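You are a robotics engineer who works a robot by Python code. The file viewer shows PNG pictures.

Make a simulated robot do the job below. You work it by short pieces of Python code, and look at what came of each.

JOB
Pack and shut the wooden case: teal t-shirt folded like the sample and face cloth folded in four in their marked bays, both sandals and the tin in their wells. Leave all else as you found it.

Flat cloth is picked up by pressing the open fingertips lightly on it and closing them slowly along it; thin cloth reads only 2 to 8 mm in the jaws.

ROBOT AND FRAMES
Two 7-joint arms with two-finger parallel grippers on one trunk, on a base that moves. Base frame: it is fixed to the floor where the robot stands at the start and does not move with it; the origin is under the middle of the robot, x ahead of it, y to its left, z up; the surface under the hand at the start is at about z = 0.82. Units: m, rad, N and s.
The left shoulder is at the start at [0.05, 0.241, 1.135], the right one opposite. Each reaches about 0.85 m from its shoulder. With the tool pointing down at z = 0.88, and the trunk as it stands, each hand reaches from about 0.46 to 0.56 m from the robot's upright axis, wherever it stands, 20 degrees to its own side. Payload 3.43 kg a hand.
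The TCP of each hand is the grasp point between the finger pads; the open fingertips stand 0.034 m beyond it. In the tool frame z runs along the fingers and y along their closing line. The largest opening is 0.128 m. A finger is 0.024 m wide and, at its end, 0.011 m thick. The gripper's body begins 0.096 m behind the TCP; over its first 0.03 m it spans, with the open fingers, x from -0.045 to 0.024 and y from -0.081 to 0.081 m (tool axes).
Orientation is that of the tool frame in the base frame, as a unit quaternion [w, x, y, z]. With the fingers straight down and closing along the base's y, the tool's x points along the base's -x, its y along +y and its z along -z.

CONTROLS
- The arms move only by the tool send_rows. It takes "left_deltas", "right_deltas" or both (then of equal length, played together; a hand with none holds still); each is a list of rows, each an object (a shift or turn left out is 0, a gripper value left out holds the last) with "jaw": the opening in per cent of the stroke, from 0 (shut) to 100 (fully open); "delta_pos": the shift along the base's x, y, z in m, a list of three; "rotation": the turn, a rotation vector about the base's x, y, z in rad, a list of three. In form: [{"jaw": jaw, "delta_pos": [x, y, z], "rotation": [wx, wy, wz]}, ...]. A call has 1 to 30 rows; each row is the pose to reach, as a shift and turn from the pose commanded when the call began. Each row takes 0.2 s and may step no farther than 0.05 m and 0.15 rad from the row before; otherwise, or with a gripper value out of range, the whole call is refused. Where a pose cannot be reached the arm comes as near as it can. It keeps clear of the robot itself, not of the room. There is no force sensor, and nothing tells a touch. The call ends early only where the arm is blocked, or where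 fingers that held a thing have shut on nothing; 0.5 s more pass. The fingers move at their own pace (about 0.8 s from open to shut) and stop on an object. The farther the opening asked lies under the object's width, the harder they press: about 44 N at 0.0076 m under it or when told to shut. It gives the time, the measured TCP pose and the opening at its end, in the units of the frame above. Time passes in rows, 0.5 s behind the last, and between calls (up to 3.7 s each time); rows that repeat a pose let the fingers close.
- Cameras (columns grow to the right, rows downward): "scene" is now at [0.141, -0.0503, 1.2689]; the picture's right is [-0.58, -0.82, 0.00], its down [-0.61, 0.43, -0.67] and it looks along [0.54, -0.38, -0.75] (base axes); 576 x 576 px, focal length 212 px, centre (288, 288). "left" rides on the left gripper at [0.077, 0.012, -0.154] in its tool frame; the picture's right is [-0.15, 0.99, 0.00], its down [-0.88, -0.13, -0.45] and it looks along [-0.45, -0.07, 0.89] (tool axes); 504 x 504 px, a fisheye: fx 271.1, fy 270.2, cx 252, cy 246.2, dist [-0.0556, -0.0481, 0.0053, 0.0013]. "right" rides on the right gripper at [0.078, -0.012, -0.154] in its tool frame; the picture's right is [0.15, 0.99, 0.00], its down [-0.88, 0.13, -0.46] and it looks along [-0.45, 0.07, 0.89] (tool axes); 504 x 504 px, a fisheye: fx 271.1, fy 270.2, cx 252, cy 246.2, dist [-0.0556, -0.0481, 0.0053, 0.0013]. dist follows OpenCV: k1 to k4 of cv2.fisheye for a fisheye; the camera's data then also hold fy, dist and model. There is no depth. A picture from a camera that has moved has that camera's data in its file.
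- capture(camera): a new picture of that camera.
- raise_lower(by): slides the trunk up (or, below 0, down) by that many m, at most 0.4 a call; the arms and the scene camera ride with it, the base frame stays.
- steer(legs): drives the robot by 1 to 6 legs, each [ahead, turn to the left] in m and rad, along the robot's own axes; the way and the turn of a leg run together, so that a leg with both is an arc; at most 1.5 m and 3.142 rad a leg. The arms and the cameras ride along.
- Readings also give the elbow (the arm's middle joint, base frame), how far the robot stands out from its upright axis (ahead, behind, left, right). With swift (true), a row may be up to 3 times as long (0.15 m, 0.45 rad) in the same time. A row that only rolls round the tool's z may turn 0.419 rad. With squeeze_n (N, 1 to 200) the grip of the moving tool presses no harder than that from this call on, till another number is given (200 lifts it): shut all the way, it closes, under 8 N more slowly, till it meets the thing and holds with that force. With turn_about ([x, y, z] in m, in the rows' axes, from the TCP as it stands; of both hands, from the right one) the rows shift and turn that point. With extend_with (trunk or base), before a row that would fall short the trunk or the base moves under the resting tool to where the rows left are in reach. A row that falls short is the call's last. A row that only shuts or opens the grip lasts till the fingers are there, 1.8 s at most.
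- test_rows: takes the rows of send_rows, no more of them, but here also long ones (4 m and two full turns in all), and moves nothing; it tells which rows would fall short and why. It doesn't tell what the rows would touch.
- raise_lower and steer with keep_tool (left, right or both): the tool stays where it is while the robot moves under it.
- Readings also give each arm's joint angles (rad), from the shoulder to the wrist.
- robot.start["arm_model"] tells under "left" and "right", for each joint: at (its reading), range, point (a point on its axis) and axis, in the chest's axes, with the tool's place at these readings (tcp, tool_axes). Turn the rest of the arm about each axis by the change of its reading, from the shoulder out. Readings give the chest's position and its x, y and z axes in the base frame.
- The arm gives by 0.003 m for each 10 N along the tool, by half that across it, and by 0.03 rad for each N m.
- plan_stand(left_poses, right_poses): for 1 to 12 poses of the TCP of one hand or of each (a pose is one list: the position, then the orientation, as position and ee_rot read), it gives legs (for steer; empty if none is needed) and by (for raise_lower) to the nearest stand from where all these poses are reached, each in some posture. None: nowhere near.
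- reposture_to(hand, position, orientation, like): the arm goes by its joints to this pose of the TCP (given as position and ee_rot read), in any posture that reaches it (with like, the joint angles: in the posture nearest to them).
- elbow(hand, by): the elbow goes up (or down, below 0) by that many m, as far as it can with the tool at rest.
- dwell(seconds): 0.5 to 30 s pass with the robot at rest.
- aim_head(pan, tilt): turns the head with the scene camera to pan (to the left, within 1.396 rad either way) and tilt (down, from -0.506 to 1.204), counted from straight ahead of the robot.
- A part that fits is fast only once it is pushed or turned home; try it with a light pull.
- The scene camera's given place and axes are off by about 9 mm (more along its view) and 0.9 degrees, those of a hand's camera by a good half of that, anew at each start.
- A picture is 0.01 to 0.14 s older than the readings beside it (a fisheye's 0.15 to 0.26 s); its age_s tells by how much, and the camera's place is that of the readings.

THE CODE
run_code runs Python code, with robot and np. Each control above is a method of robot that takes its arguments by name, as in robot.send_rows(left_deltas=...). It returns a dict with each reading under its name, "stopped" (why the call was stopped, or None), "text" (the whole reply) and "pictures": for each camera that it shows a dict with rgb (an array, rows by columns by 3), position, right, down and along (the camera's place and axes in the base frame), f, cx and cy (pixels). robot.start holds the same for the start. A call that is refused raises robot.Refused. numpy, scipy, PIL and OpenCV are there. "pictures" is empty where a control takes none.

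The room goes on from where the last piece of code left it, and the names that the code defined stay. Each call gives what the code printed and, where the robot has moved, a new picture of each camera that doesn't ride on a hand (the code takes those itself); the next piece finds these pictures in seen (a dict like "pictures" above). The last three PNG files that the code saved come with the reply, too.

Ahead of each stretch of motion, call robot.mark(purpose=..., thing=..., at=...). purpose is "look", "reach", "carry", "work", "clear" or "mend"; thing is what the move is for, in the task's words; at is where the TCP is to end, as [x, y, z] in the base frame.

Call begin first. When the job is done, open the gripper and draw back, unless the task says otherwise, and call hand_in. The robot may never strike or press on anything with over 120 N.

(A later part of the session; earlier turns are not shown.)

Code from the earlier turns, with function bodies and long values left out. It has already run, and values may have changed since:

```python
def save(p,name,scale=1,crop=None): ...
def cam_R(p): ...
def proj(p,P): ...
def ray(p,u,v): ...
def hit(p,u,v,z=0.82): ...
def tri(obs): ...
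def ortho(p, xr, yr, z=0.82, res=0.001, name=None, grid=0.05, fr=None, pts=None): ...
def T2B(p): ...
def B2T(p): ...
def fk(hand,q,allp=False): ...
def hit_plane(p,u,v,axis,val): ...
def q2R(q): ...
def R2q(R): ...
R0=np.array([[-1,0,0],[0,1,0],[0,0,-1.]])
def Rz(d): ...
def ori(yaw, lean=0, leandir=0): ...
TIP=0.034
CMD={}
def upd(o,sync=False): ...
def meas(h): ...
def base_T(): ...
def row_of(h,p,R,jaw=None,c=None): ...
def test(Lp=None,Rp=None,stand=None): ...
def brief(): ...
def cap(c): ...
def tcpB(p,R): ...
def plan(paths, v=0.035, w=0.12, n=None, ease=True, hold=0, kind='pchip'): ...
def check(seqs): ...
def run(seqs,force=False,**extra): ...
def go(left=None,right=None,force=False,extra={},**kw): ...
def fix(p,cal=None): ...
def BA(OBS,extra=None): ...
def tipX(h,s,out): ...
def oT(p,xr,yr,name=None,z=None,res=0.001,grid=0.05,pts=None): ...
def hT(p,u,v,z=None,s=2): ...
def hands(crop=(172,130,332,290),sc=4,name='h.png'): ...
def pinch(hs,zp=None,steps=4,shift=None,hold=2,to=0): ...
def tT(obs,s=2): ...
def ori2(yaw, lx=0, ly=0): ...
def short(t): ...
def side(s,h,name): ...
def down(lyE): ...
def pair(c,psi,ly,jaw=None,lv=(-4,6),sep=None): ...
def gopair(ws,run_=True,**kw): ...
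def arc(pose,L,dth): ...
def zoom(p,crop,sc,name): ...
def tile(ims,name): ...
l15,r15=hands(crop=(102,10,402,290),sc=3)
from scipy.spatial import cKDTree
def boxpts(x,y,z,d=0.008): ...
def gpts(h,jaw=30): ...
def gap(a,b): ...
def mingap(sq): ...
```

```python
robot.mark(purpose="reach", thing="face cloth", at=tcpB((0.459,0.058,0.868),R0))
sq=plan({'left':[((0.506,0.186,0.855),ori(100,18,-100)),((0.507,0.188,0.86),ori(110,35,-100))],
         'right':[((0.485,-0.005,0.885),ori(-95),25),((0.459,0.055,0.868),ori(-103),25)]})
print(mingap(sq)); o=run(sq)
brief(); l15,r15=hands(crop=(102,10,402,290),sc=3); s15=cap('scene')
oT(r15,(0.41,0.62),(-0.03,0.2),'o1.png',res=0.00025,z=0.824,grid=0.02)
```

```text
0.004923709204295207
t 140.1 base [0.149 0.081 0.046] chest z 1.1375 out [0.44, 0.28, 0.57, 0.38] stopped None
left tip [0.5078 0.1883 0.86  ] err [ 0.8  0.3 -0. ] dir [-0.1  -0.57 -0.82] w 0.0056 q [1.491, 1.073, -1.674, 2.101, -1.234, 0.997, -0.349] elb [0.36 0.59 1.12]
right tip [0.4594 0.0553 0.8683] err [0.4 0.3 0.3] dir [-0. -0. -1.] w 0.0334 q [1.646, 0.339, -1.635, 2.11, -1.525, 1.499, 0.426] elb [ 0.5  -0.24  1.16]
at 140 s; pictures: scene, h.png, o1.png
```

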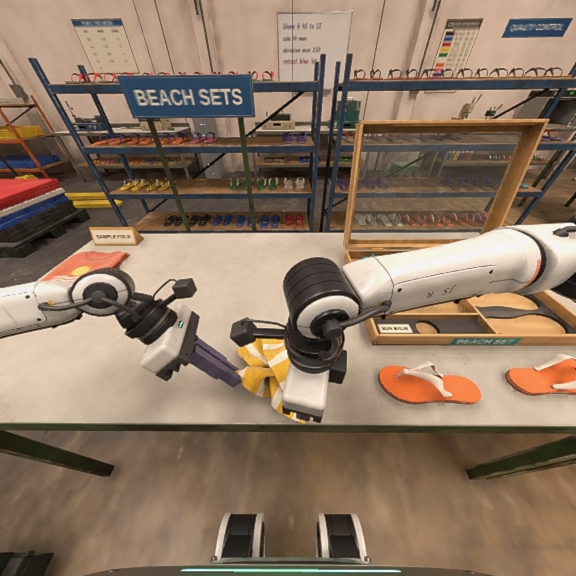

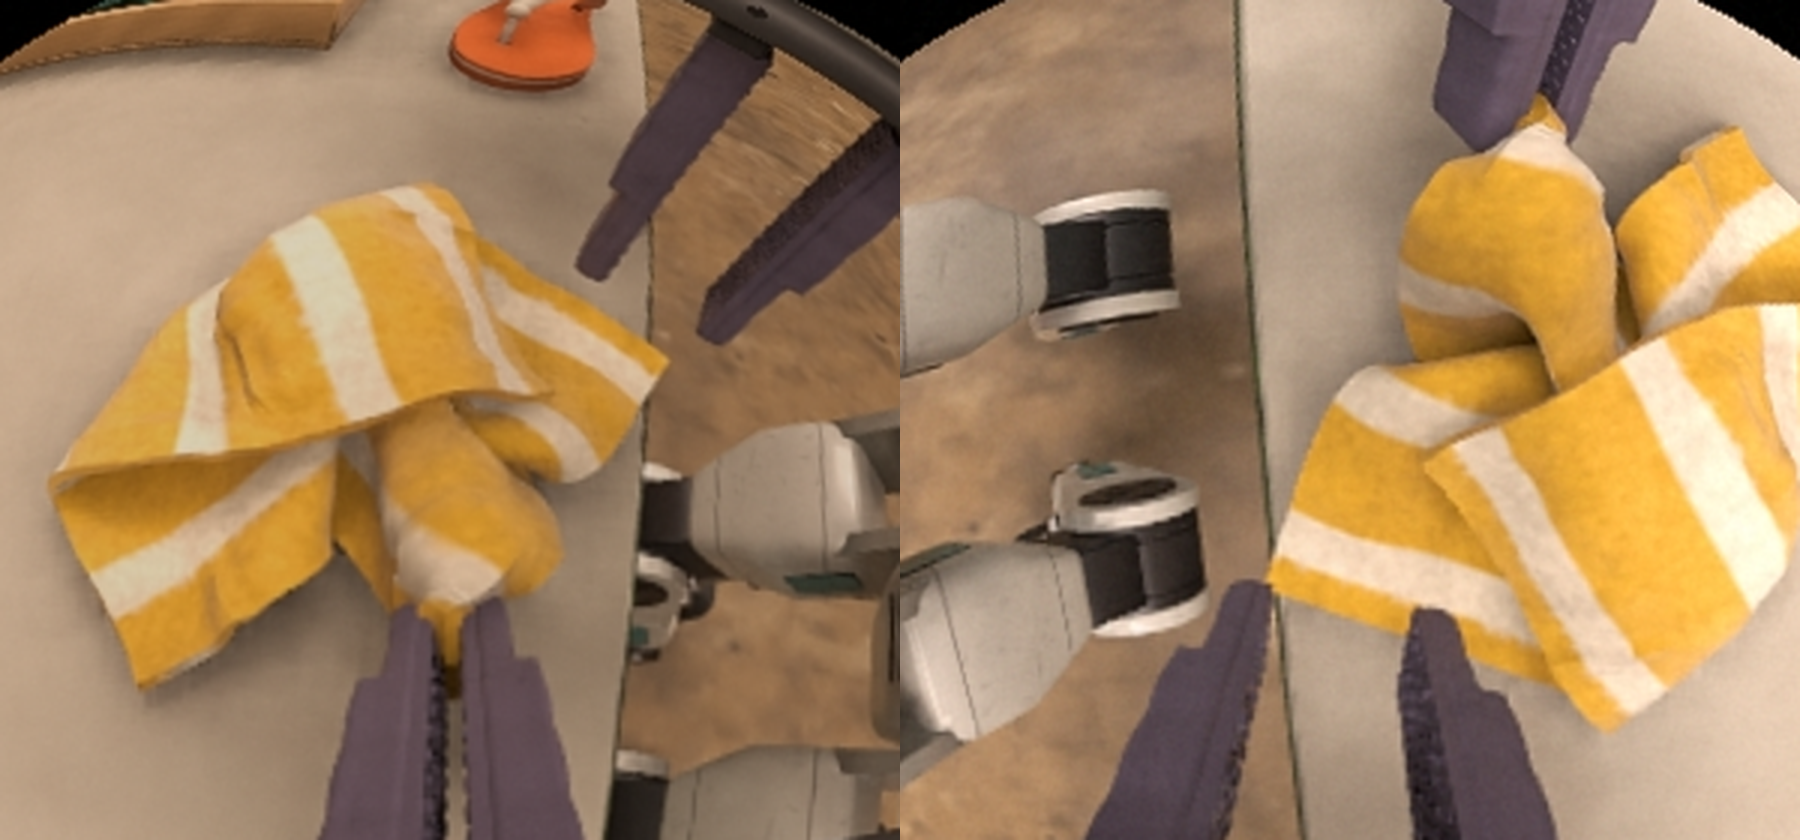

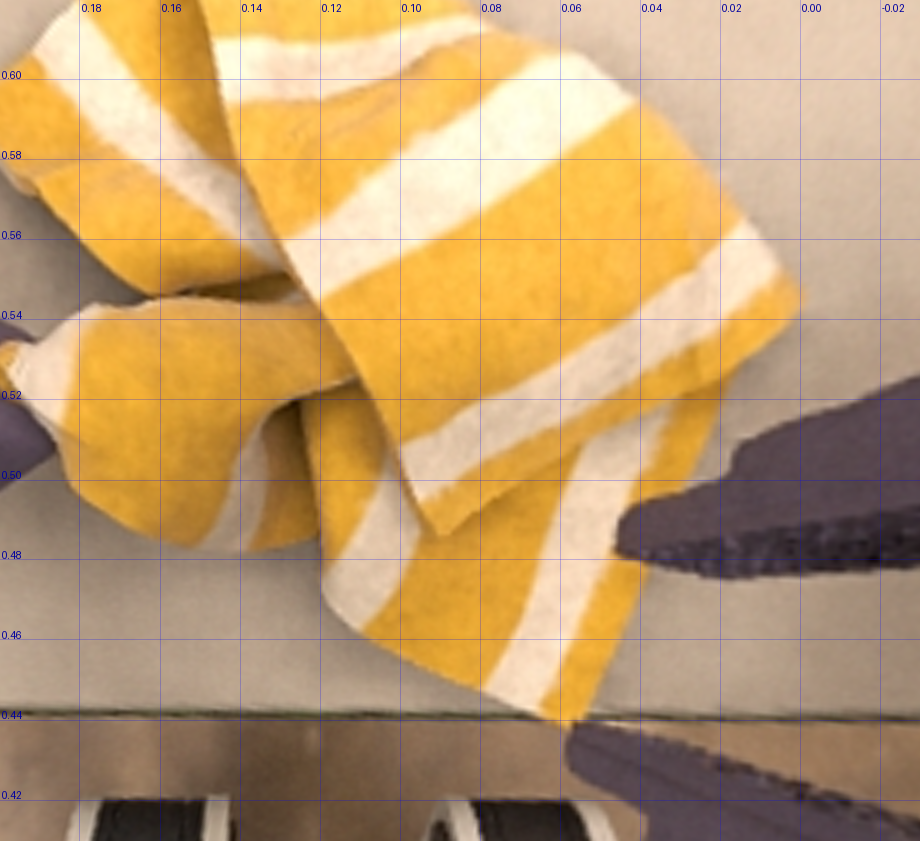

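```python
robot.mark(purpose="reach", thing="face cloth", at=tcpB((0.455,0.064,0.820),R0))
o=go(right=[((0.455,0.063,0.842),ori(-110),23),((0.455,0.064,0.820),ori(-110),23)],v=[0.02,0.011])
brief(); ra=cap('right')
if meas('right')[0][2]>0.8212:
    o=pinch(['right'],steps=5,hold=1,shift={'right':(0.009,-0.0035,0)})
brief(); rb=cap('right')
tile([zoom(ra,(170,90,340,270),5,None),zoom(rb,(170,90,340,270),5,None)],'h.png')
```

```text
t 141.4 base [0.149 0.081 0.046] chest z 1.1376 out [0.44, 0.28, 0.57, 0.37] stopped None
left tip [0.5073 0.1882 0.86  ] err [ 0.3  0.2 -0. ] dir [-0.1  -0.57 -0.82] w 0.0056 q [1.491, 1.072, -1.676, 2.101, -1.237, 0.998, -0.347] elb [0.36 0.59 1.12]
right tip [0.4556 0.0643 0.823 ] err [0.6 0.3 3. ] dir [ 0. -0. -1.] w 0.0274 q [1.567, 0.295, -1.721, 2.089, -1.651, 1.443, 0.583] elb [ 0.5  -0.23  1.13]
t 142.7 base [0.149 0.081 0.046] chest z 1.1375 out [0.44, 0.28, 0.57, 0.38] stopped None
left tip [0.5072 0.1884 0.8601] err [0.2 0.4 0.1] dir [-0.1  -0.57 -0.82] w 0.0056 q [1.491, 1.072, -1.674, 2.101, -1.236, 0.998, -0.347] elb [0.36 0.59 1.12]
right tip [0.4633 0.0615 0.823 ] err [-0.7  1.   3. ] dir [ 0.  0. -1.] w 0.004 q [1.567, 0.314, -1.721, 2.08, -1.653, 1.438, 0.555] elb [ 0.5  -0.23  1.13]
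at 143 s; pictures: scene, h.png
```

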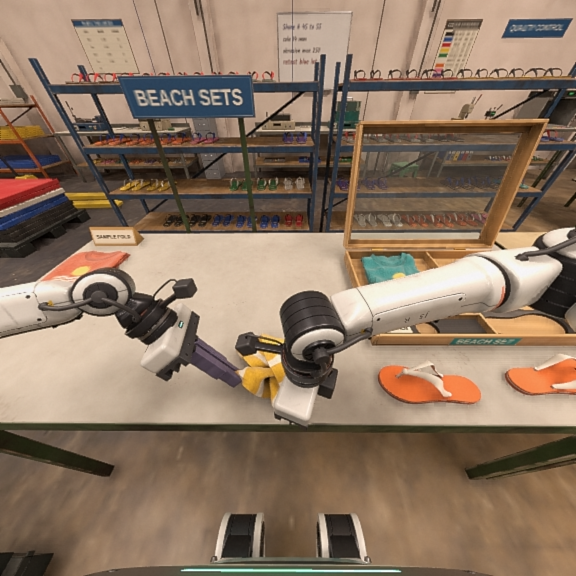

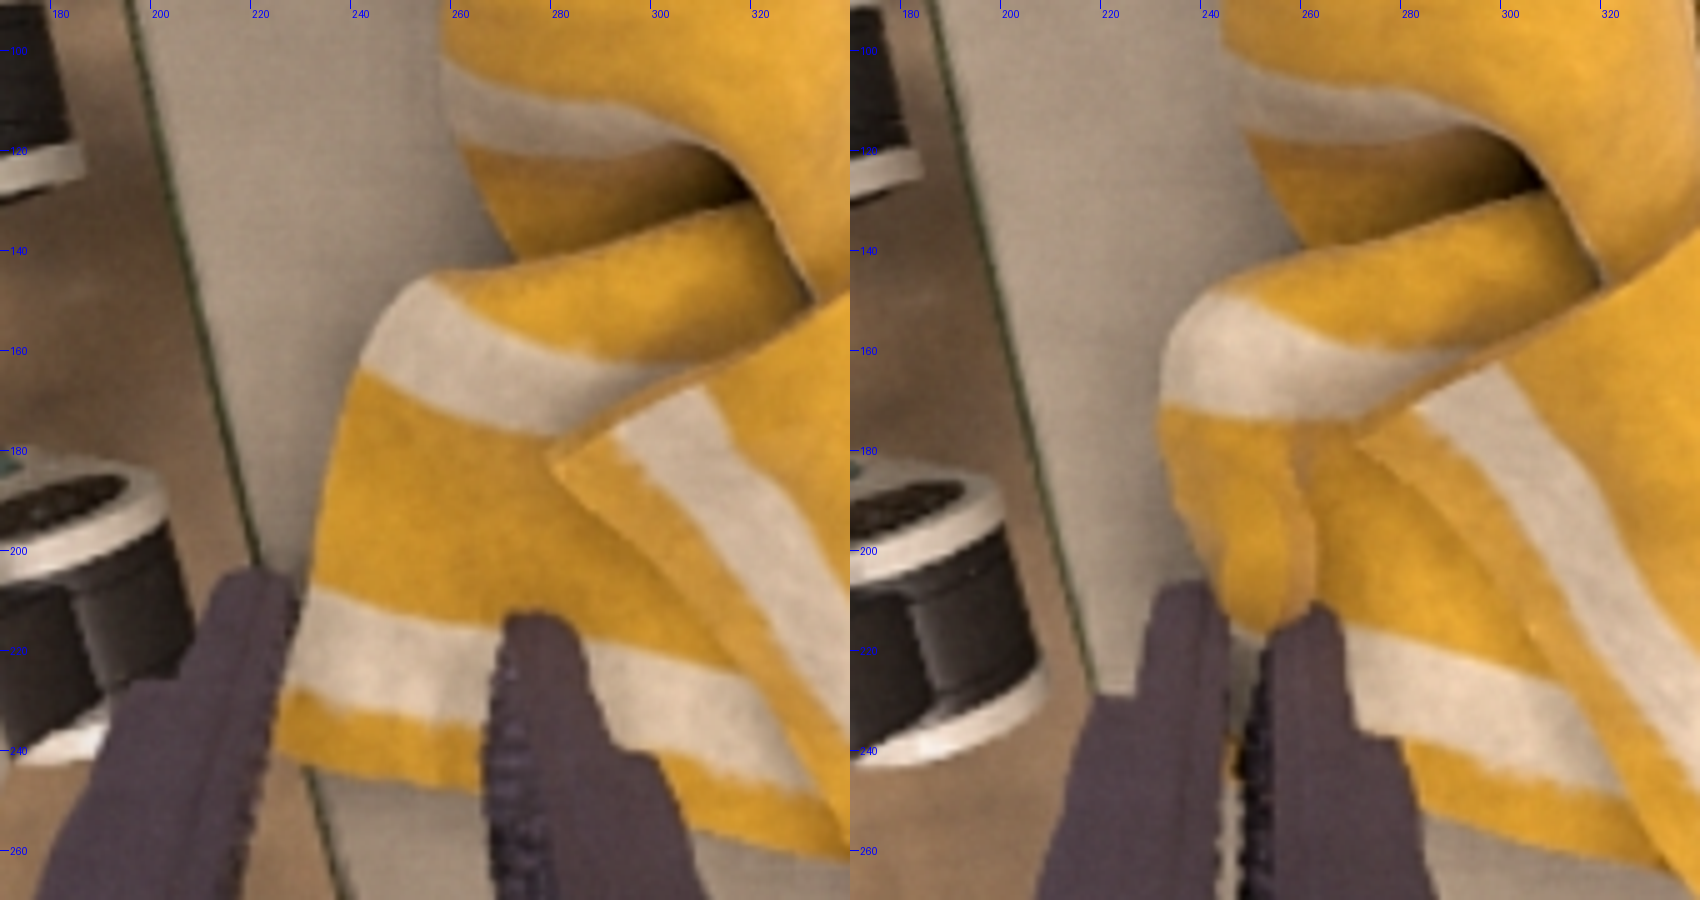

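```python
def duo(c,sep,lx=0,v=0,jaw=None,yaw=0):
    M=Rz(yaw); c=np.array(c,float)
    return (c+M@[0,sep/2,0],M@ori2(90,lx,-v),jaw),(c-M@[0,sep/2,0],M@ori2(-90,lx,v),jaw)
ws=[(((0.51,0.195,0.885),ori(106,30,-98)),((0.475,0.045,0.86),ori2(-104,0,3))),
    duo((0.53,0.11,0.96),0.185,3,14),duo((0.57,0.105,1.05),0.2,10,10),duo((0.60,0.10,1.12),0.2,18,8)]
sq=plan({'left':[w[0] for w in ws],'right':[w[1] for w in ws]},v=0.03,kind='cubic'); print(mingap(sq))
robot.mark(purpose="work", thing="face cloth", at=tcpB(*ws[-1][0][:2]))
o=run(sq); brief(); l16,r16=hands(crop=(2,2,502,352),sc=1.6); s16=cap('scene'); zoom(s16,(170,160,410,400),4,'s.png')
```

```text
0.03733359971418965
t 145.8 base [0.149 0.081 0.046] chest z 1.1358 out [0.47, 0.28, 0.48, 0.45] stopped None
left tip [0.6    0.2    1.1202] err [0.  0.  0.2] dir [ 0.31 -0.14 -0.94] w 0.0053 q [2.142, 0.672, -1.475, 1.824, -1.26, 1.634, -0.337] elb [0.41 0.5  1.27]
right tip [5.997e-01 4.000e-04 1.120e+00] err [-0.3  0.4  0. ] dir [ 0.31  0.13 -0.94] w 0.0037 q [2.028, 0.553, -1.333, 1.782, -1.34, 1.723, -0.248] elb [ 0.45 -0.3   1.26]
at 148 s; pictures: scene, h.png, s.png
```

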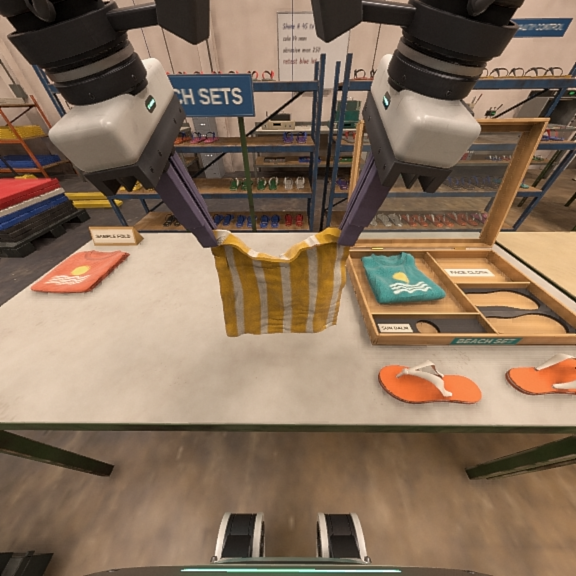

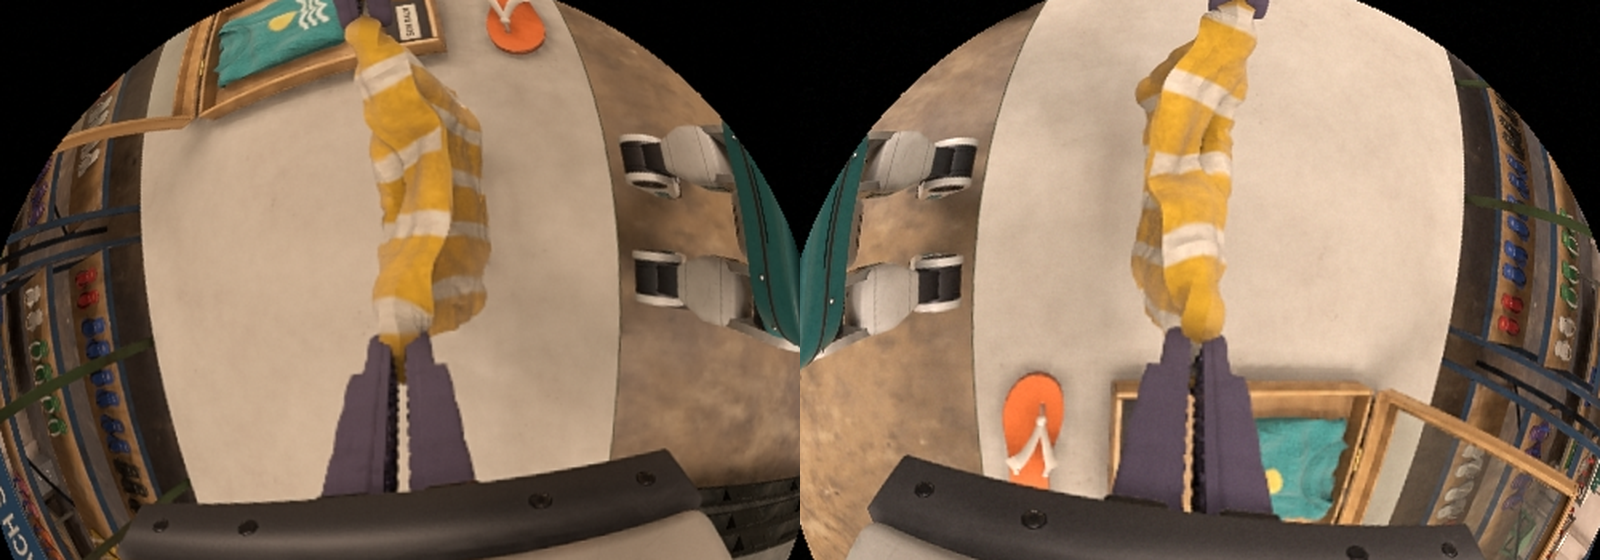

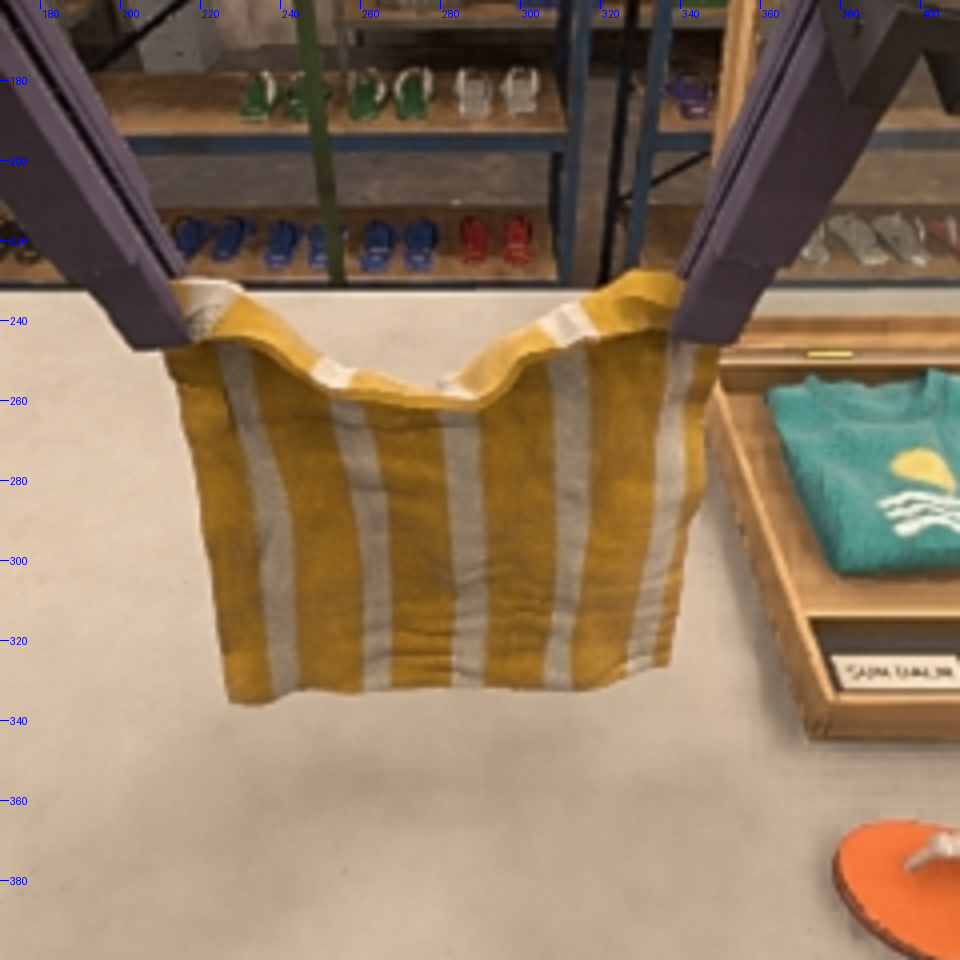

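```python
def hP(p,u,v,axis,val):
    q=fix(p); d=B2T(ray(q,u,v)); o=B2T(q['position']); return np.round(o+d*(val-o[axis])/d[axis],4)
for x in(0.56,0.58,0.60,0.62):
    a=hP(s16,227.3,335,0,x); b=hP(s16,337.3,326.5,0,x); print(x,a,b,np.linalg.norm(a-b))
tile([zoom(l16,(200,0,330,230),4,None),zoom(r16,(180,0,310,230),4,None)],'h.png')
```

```text
0.56 [0.56   0.2055 0.9294] [ 0.56   -0.0055  0.9552] 0.21257149385559673
0.58 [0.58   0.2156 0.9013] [ 0.58   -0.0126  0.9291] 0.22988710272653404
0.6 [0.6    0.2256 0.8732] [ 0.6    -0.0197  0.9031] 0.2471155600119102
0.62 [0.62   0.2357 0.845 ] [ 0.62   -0.0268  0.8771] 0.2644554026674441
at 148 s; pictures: h.png
```

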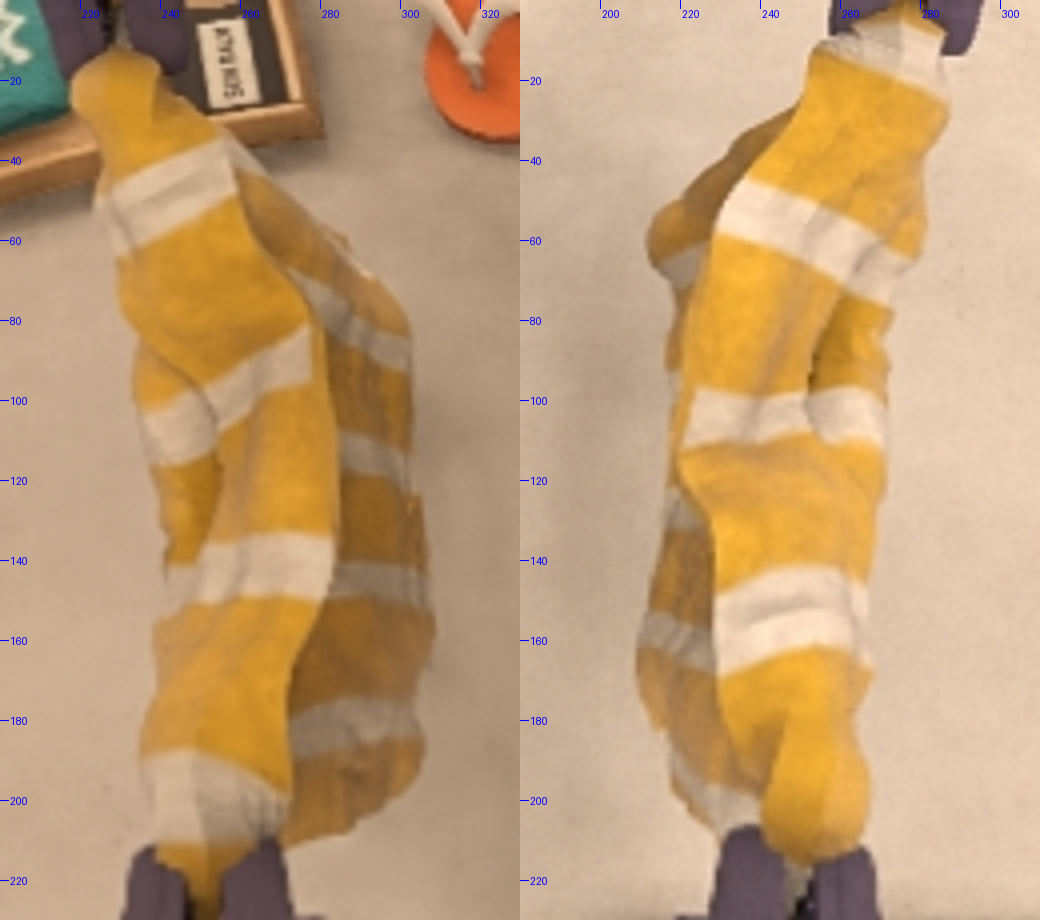

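```python
yc=0.11
ws=[duo((0.555,yc,1.10),0.228,12,5),duo((0.535,yc,1.065),0.231,8,3),duo((0.605,yc,0.995),0.231,6,2),duo((0.68,yc,0.92),0.231,5,2),duo((0.745,yc,0.862),0.231,5,2)]
sq=plan({'left':[w[0] for w in ws],'right':[w[1] for w in ws]},v=[0.02,0.02,0.03,0.03,0.025]); print(mingap(sq))
robot.mark(purpose="work", thing="face cloth", at=tcpB(*ws[-1][0][:2]))
o=run(sq); brief(); l16,r16=hands(crop=(2,2,502,352),sc=1.6); s16=cap('scene'); oT(s16,(0.42,0.82),(-0.12,0.34),'o1.png',res=0.0005,z=0.824,grid=0.02)
```

```text
0.0349879801293564
t 152.8 base [0.149 0.081 0.046] chest z 1.1354 out [0.65, 0.28, 0.41, 0.37] stopped None
left tip [0.7449 0.2249 0.8612] err [-0.1 -0.6 -0.8] dir [ 0.08 -0.04 -1.  ] w 0.0053 q [1.651, 0.4, -1.737, 1.176, -1.482, 1.391, -0.803] elb [0.49 0.43 1.16]
right tip [ 0.7451 -0.0059  0.862 ] err [ 0.1 -0.4 -0. ] dir [ 0.09  0.03 -1.  ] w 0.0037 q [1.587, 0.279, -1.616, 1.115, -1.585, 1.456, -0.73] elb [ 0.5  -0.22  1.14]
at 153 s; pictures: scene, h.png, o1.png
```

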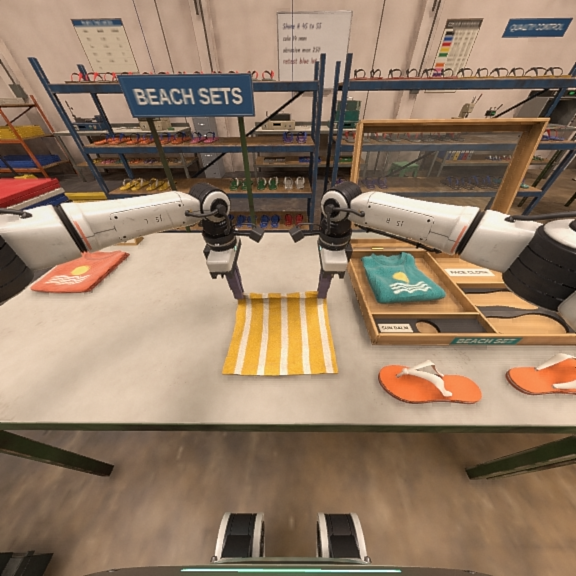

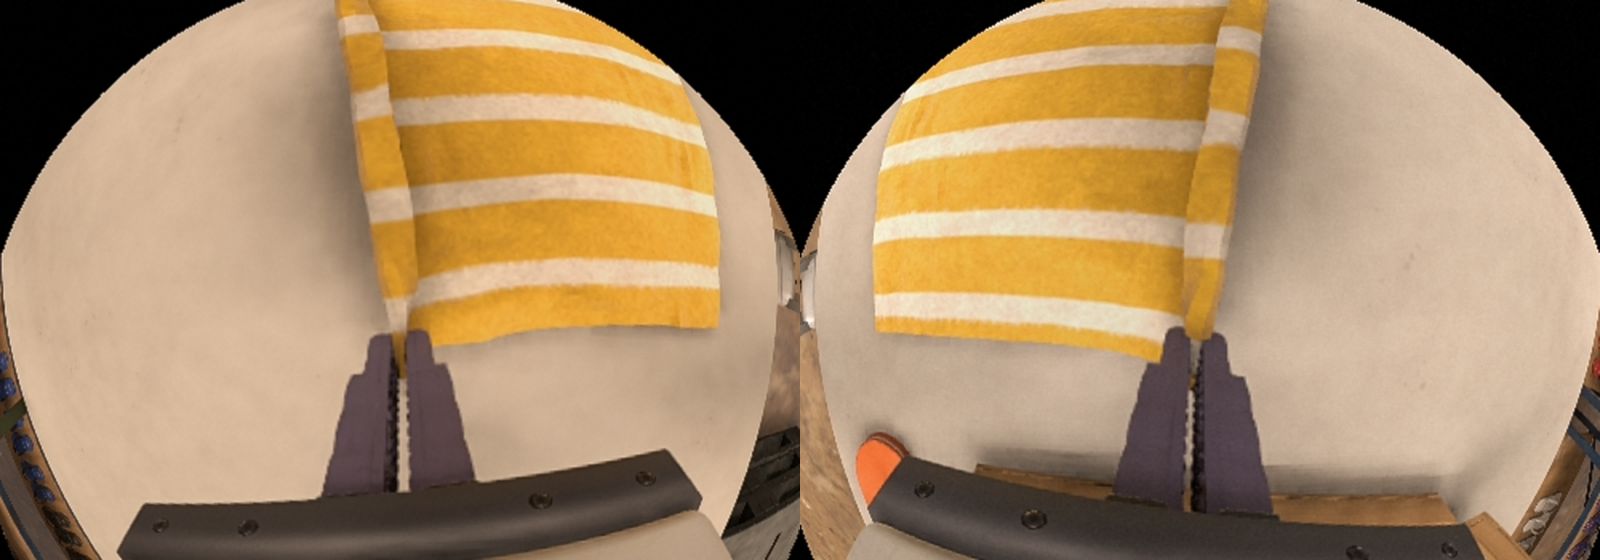

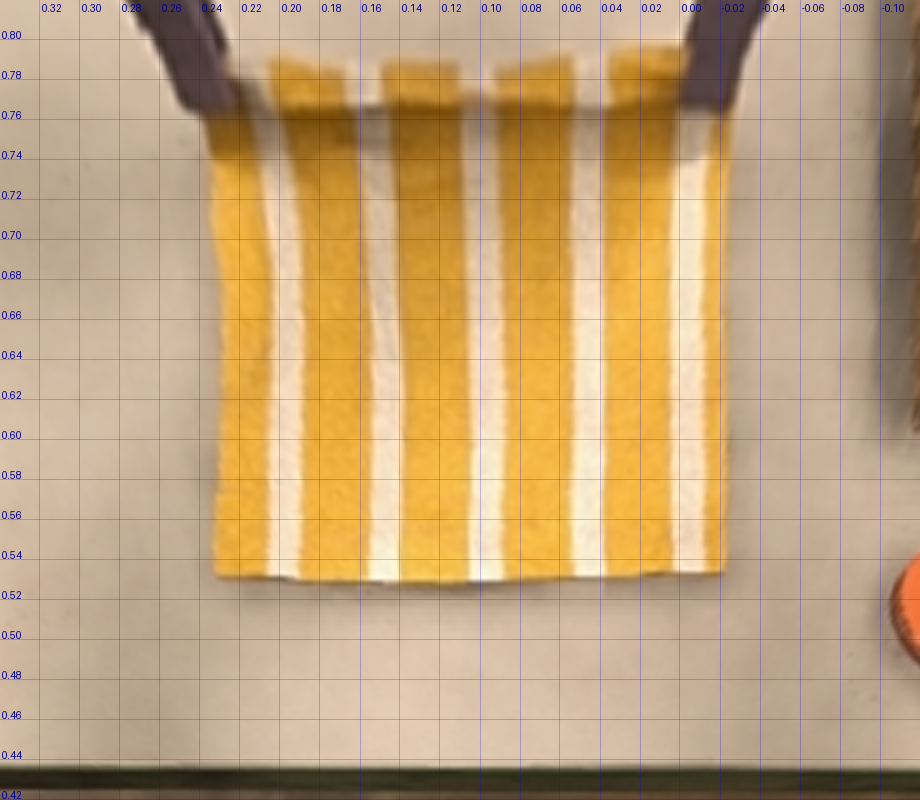

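```python
print(hT(l16,716/1.6+2,327/1.6+2,0.824,s=1),hT(r16,(875-800)/1.6+2,331/1.6+2,0.824,s=1))
a=oT(l16,(0.49,0.8),(0.1,0.28),None,res=0.0004,z=0.824); b=oT(r16,(0.49,0.8),(-0.07,0.11),None,res=0.0004,z=0.824)
oT(l16,(0.49,0.8),(0.0,0.3),'o1.png',res=0.0004,z=0.824,grid=0.02); oT(r16,(0.49,0.8),(-0.08,0.22),'o2.png',res=0.0004,z=0.824,grid=0.02)
```

```text
[0.5351 0.2328 0.824 ] [ 0.5387 -0.022   0.824 ]
at 153 s; pictures: o1.png, o2.png
```

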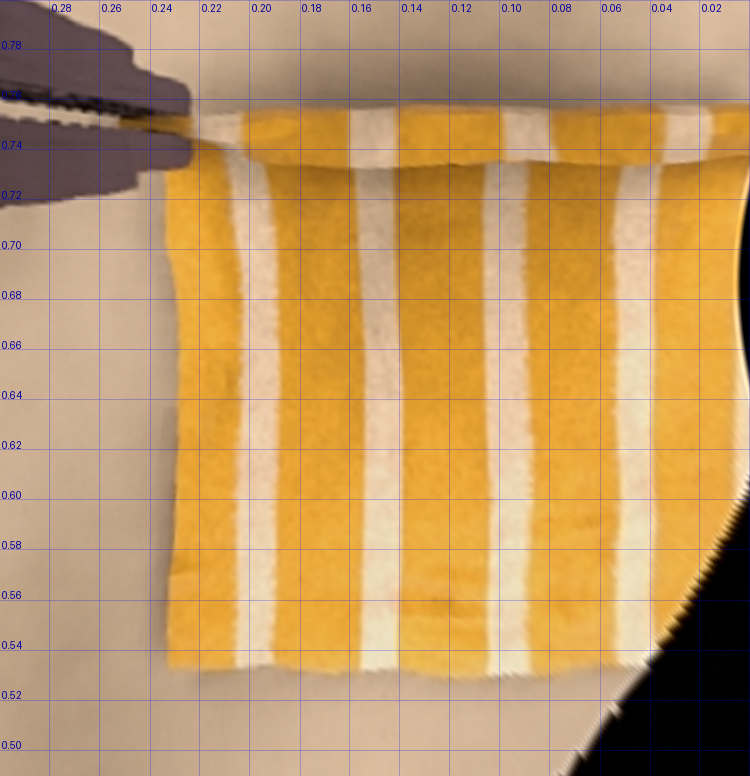

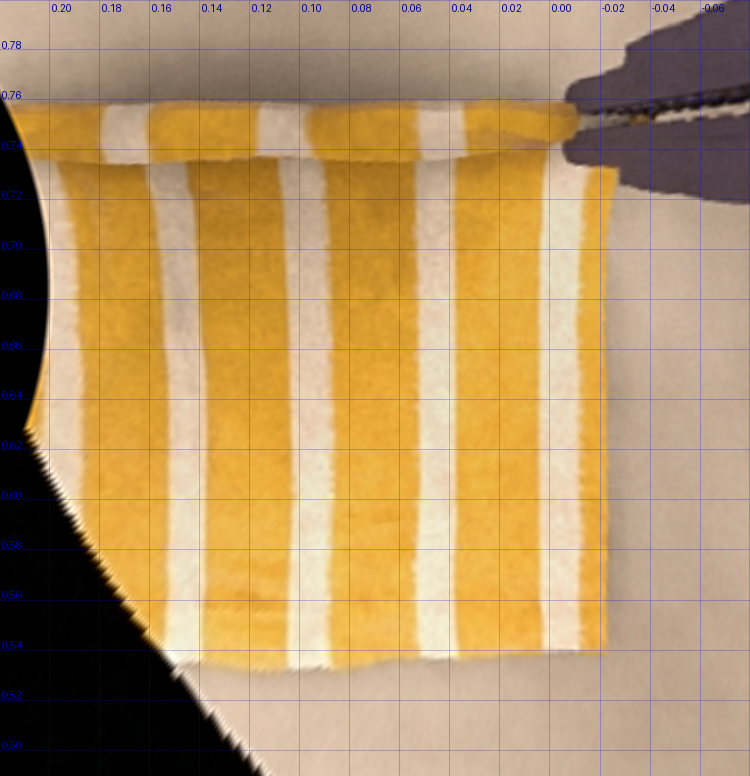

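```python
yc=0.109
ws=[duo((0.715,yc,0.892),0.231,5,2),duo((0.66,yc,0.918),0.231,5,2),duo((0.60,yc,0.885),0.231,6,2),duo((0.561,yc,0.836),0.231,6,2,yaw=0.7)]
robot.mark(purpose="work", thing="face cloth", at=tcpB(*ws[-1][0][:2]))
o=gopair(ws,v=[0.022,0.022,0.022,0.016],kind='cubic'); brief(); l16,r16=hands(crop=(2,2,502,352),sc=1.6); s16=cap('scene')
oT(l16,(0.49,0.72),(0.0,0.3),'o1.png',res=0.0004,z=0.826,grid=0.02); oT(r16,(0.49,0.72),(-0.08,0.22),'o2.png',res=0.0004,z=0.826,grid=0.02)
```

```text
t 156.0 base [0.149 0.081 0.046] chest z 1.1352 out [0.46, 0.28, 0.5, 0.45] stopped None
left tip [0.5596 0.2244 0.8357] err [-0.  -0.1 -0.3] dir [ 0.11 -0.04 -0.99] w 0.0053 q [1.688, 0.73, -1.812, 2.079, -1.672, 1.328, -0.202] elb [0.44 0.52 1.16]
right tip [ 0.5627 -0.0065  0.8359] err [ 0.3  0.  -0.1] dir [ 0.1   0.04 -0.99] w 0.0037 q [1.583, 0.572, -1.688, 1.998, -1.705, 1.417, -0.14] elb [ 0.47 -0.31  1.14]
at 156 s; pictures: scene, h.png, o1.png, o2.png
```

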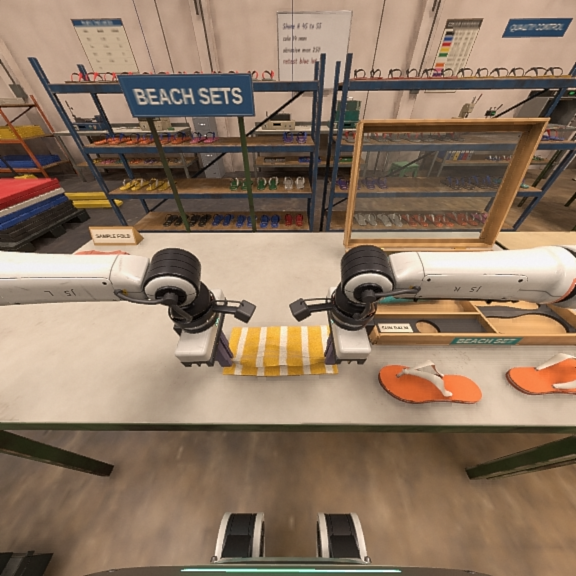

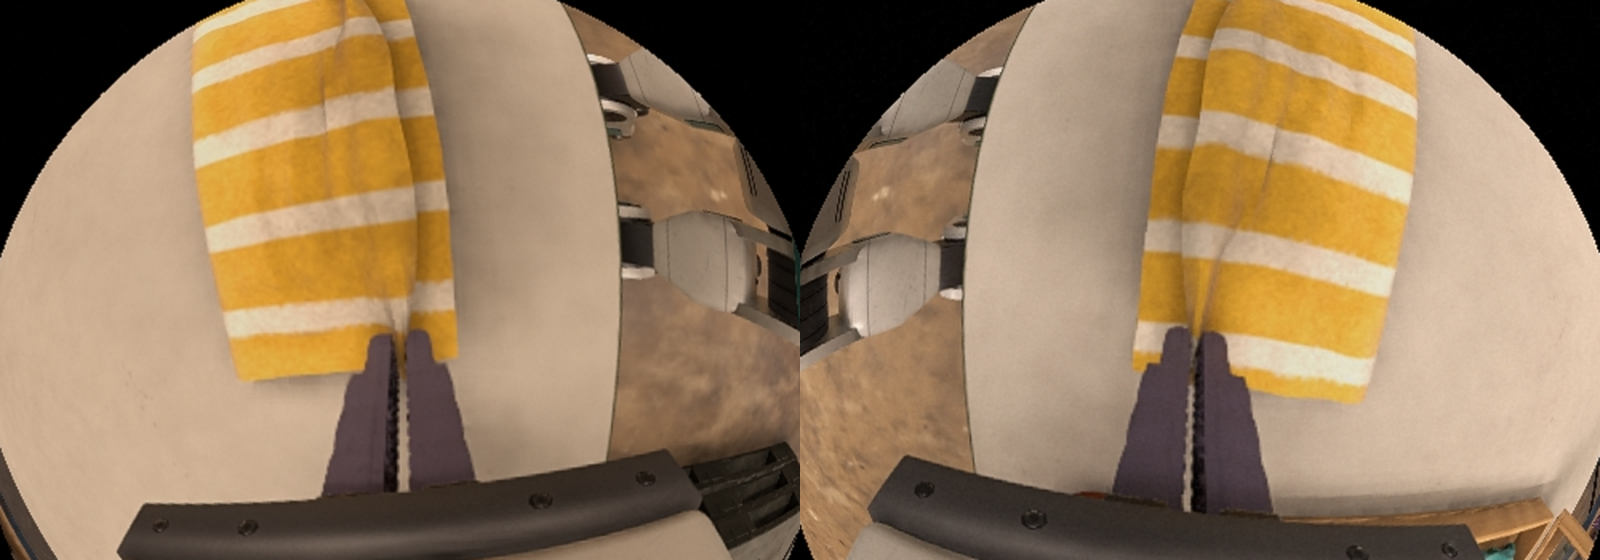

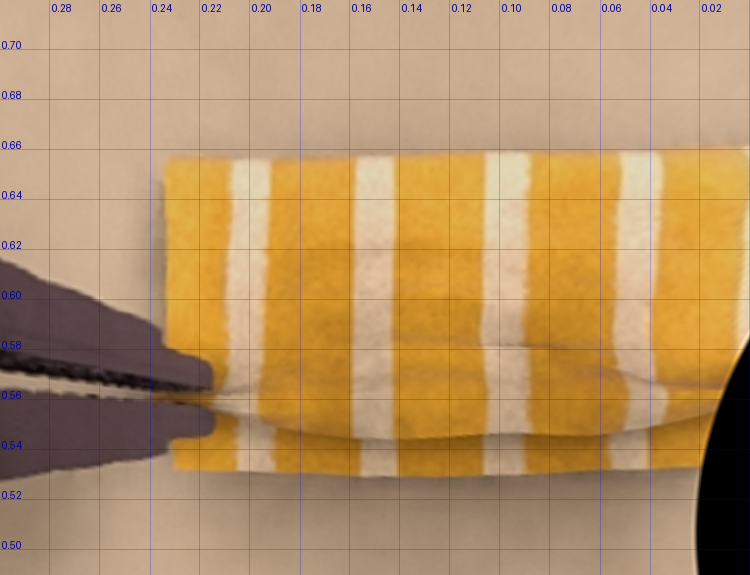

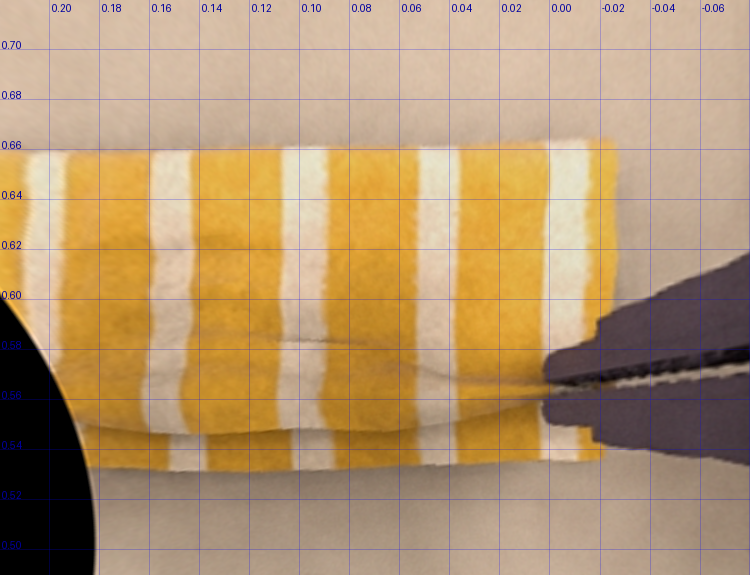

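```python
robot.mark(purpose="clear", thing="face cloth", at=tcpB((0.54,0.225,0.87),R0))
ws=[duo((0.557,yc,0.836),0.231,6,2,0,yaw=0.7),duo((0.545,yc,0.837),0.231,6,2,30,yaw=0.7),duo((0.535,yc,0.875),0.24,4,2,30,yaw=0.7)]
o=gopair(ws,v=[0.005,0.006,0.02])
robot.mark(purpose="reach", thing="face cloth", at=tcpB((0.595,0.217,0.875),R0))
o=go(left=[((0.595,0.217,0.875),ori(180),26)],right=[((0.57,-0.13,0.93),ori(-135),35)])
brief(); l17,r17=hands(crop=(2,2,502,352),sc=1.6); s17=cap('scene')
oT(l17,(0.49,0.72),(0.0,0.3),'o1.png',res=0.0004,z=0.826,grid=0.02); oT(s17,(0.48,0.72),(-0.08,0.3),'o2.png',res=0.0004,z=0.826,grid=0.02)
```

```text
t 161.4 base [0.149 0.081 0.046] chest z 1.1363 out [0.54, 0.28, 0.46, 0.53] stopped None
left tip [0.5948 0.2172 0.8747] err [-0.2  0.2 -0.3] dir [ 0.  0. -1.] w 0.0352 q [1.756, 0.604, -1.775, 1.812, -1.449, 1.442, 1.182] elb [0.46 0.48 1.18]
right tip [ 0.5697 -0.1304  0.9298] err [-0.3 -0.4 -0.2] dir [-0.  0. -1.] w 0.0445 q [1.756, 0.881, -1.59, 1.95, -1.41, 1.644, 0.293] elb [ 0.41 -0.38  1.18]
at 161 s; pictures: scene, h.png, o1.png, o2.png
```

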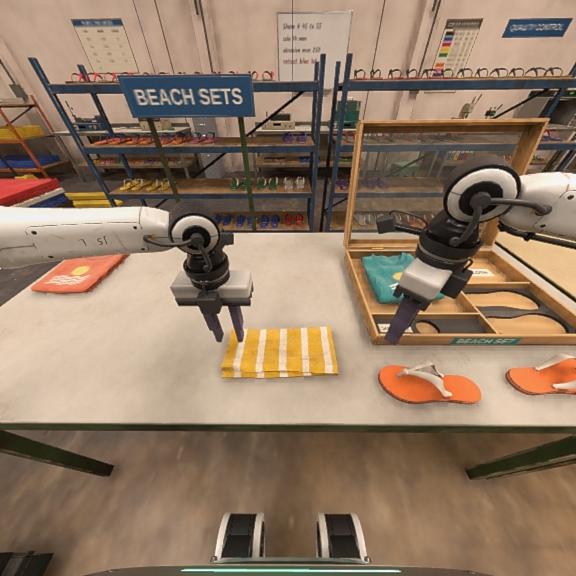

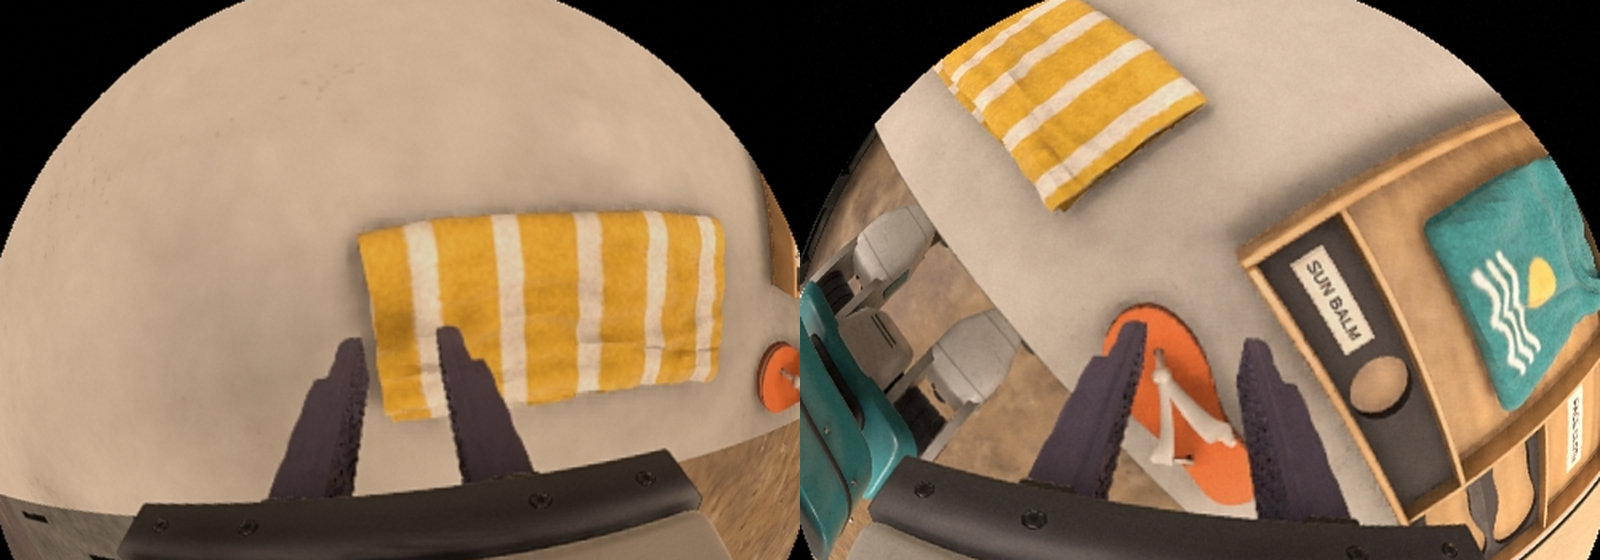

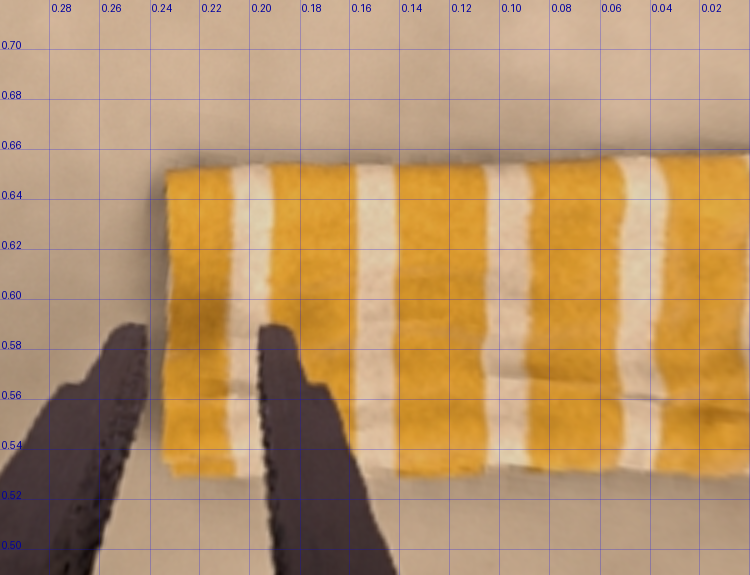

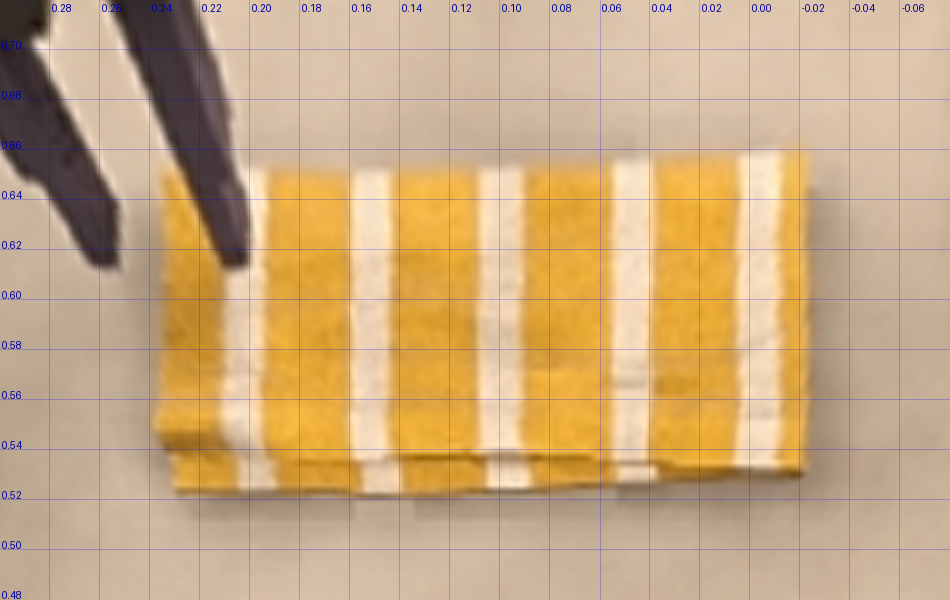

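```python
robot.mark(purpose="reach", thing="face cloth", at=tcpB((0.592,0.2175,0.820),R0))
o=go(left=[((0.592,0.2178,0.842),ori2(180,0,-3),27),((0.592,0.2178,0.8205),ori2(180,0,-3),27)],v=[0.02,0.011])
brief(); la=cap('left')
o=pinch(['left'],steps=5,hold=1,shift={'left':(0,-0.008,0)})
brief(); lb=cap('left'); s18=cap('scene')
tile([zoom(la,(160,90,330,270),5,None),zoom(lb,(160,90,330,270),5,None)],'h.png')
oT(lb,(0.49,0.72),(-0.06,0.3),'o1.png',res=0.0004,z=0.826,grid=0.02); oT(s18,(0.48,0.72),(-0.08,0.3),'o2.png',res=0.0004,z=0.826,grid=0.02)
```

```text
t 163.4 base [0.149 0.081 0.046] chest z 1.1359 out [0.54, 0.28, 0.48, 0.53] stopped None
left tip [0.5929 0.2164 0.8245] err [ 0.9 -1.4  4. ] dir [ 0.01 -0.06 -1.  ] w 0.0324 q [1.667, 0.644, -1.826, 1.829, -1.527, 1.302, 1.168] elb [0.46 0.5  1.16]
right tip [ 0.5692 -0.1301  0.9297] err [-0.8 -0.1 -0.3] dir [-0.  0. -1.] w 0.0445 q [1.758, 0.88, -1.59, 1.95, -1.41, 1.644, 0.293] elb [ 0.41 -0.38  1.18]
t 164.7 base [0.149 0.081 0.046] chest z 1.1359 out [0.54, 0.28, 0.47, 0.53] stopped None
left tip [0.5928 0.2097 0.8253] err [ 0.8 -0.1  4.8] dir [ 0.01 -0.06 -1.  ] w 0.0056 q [1.667, 0.621, -1.824, 1.824, -1.531, 1.307, 1.185] elb [0.46 0.49 1.16]
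right tip [ 0.5697 -0.1301  0.93  ] err [-0.3 -0.1  0. ] dir [-0.  0. -1.] w 0.0445 q [1.758, 0.88, -1.59, 1.948, -1.41, 1.644, 0.291] elb [ 0.41 -0.38  1.18]
at 165 s; pictures: scene, h.png, o1.png, o2.png
```

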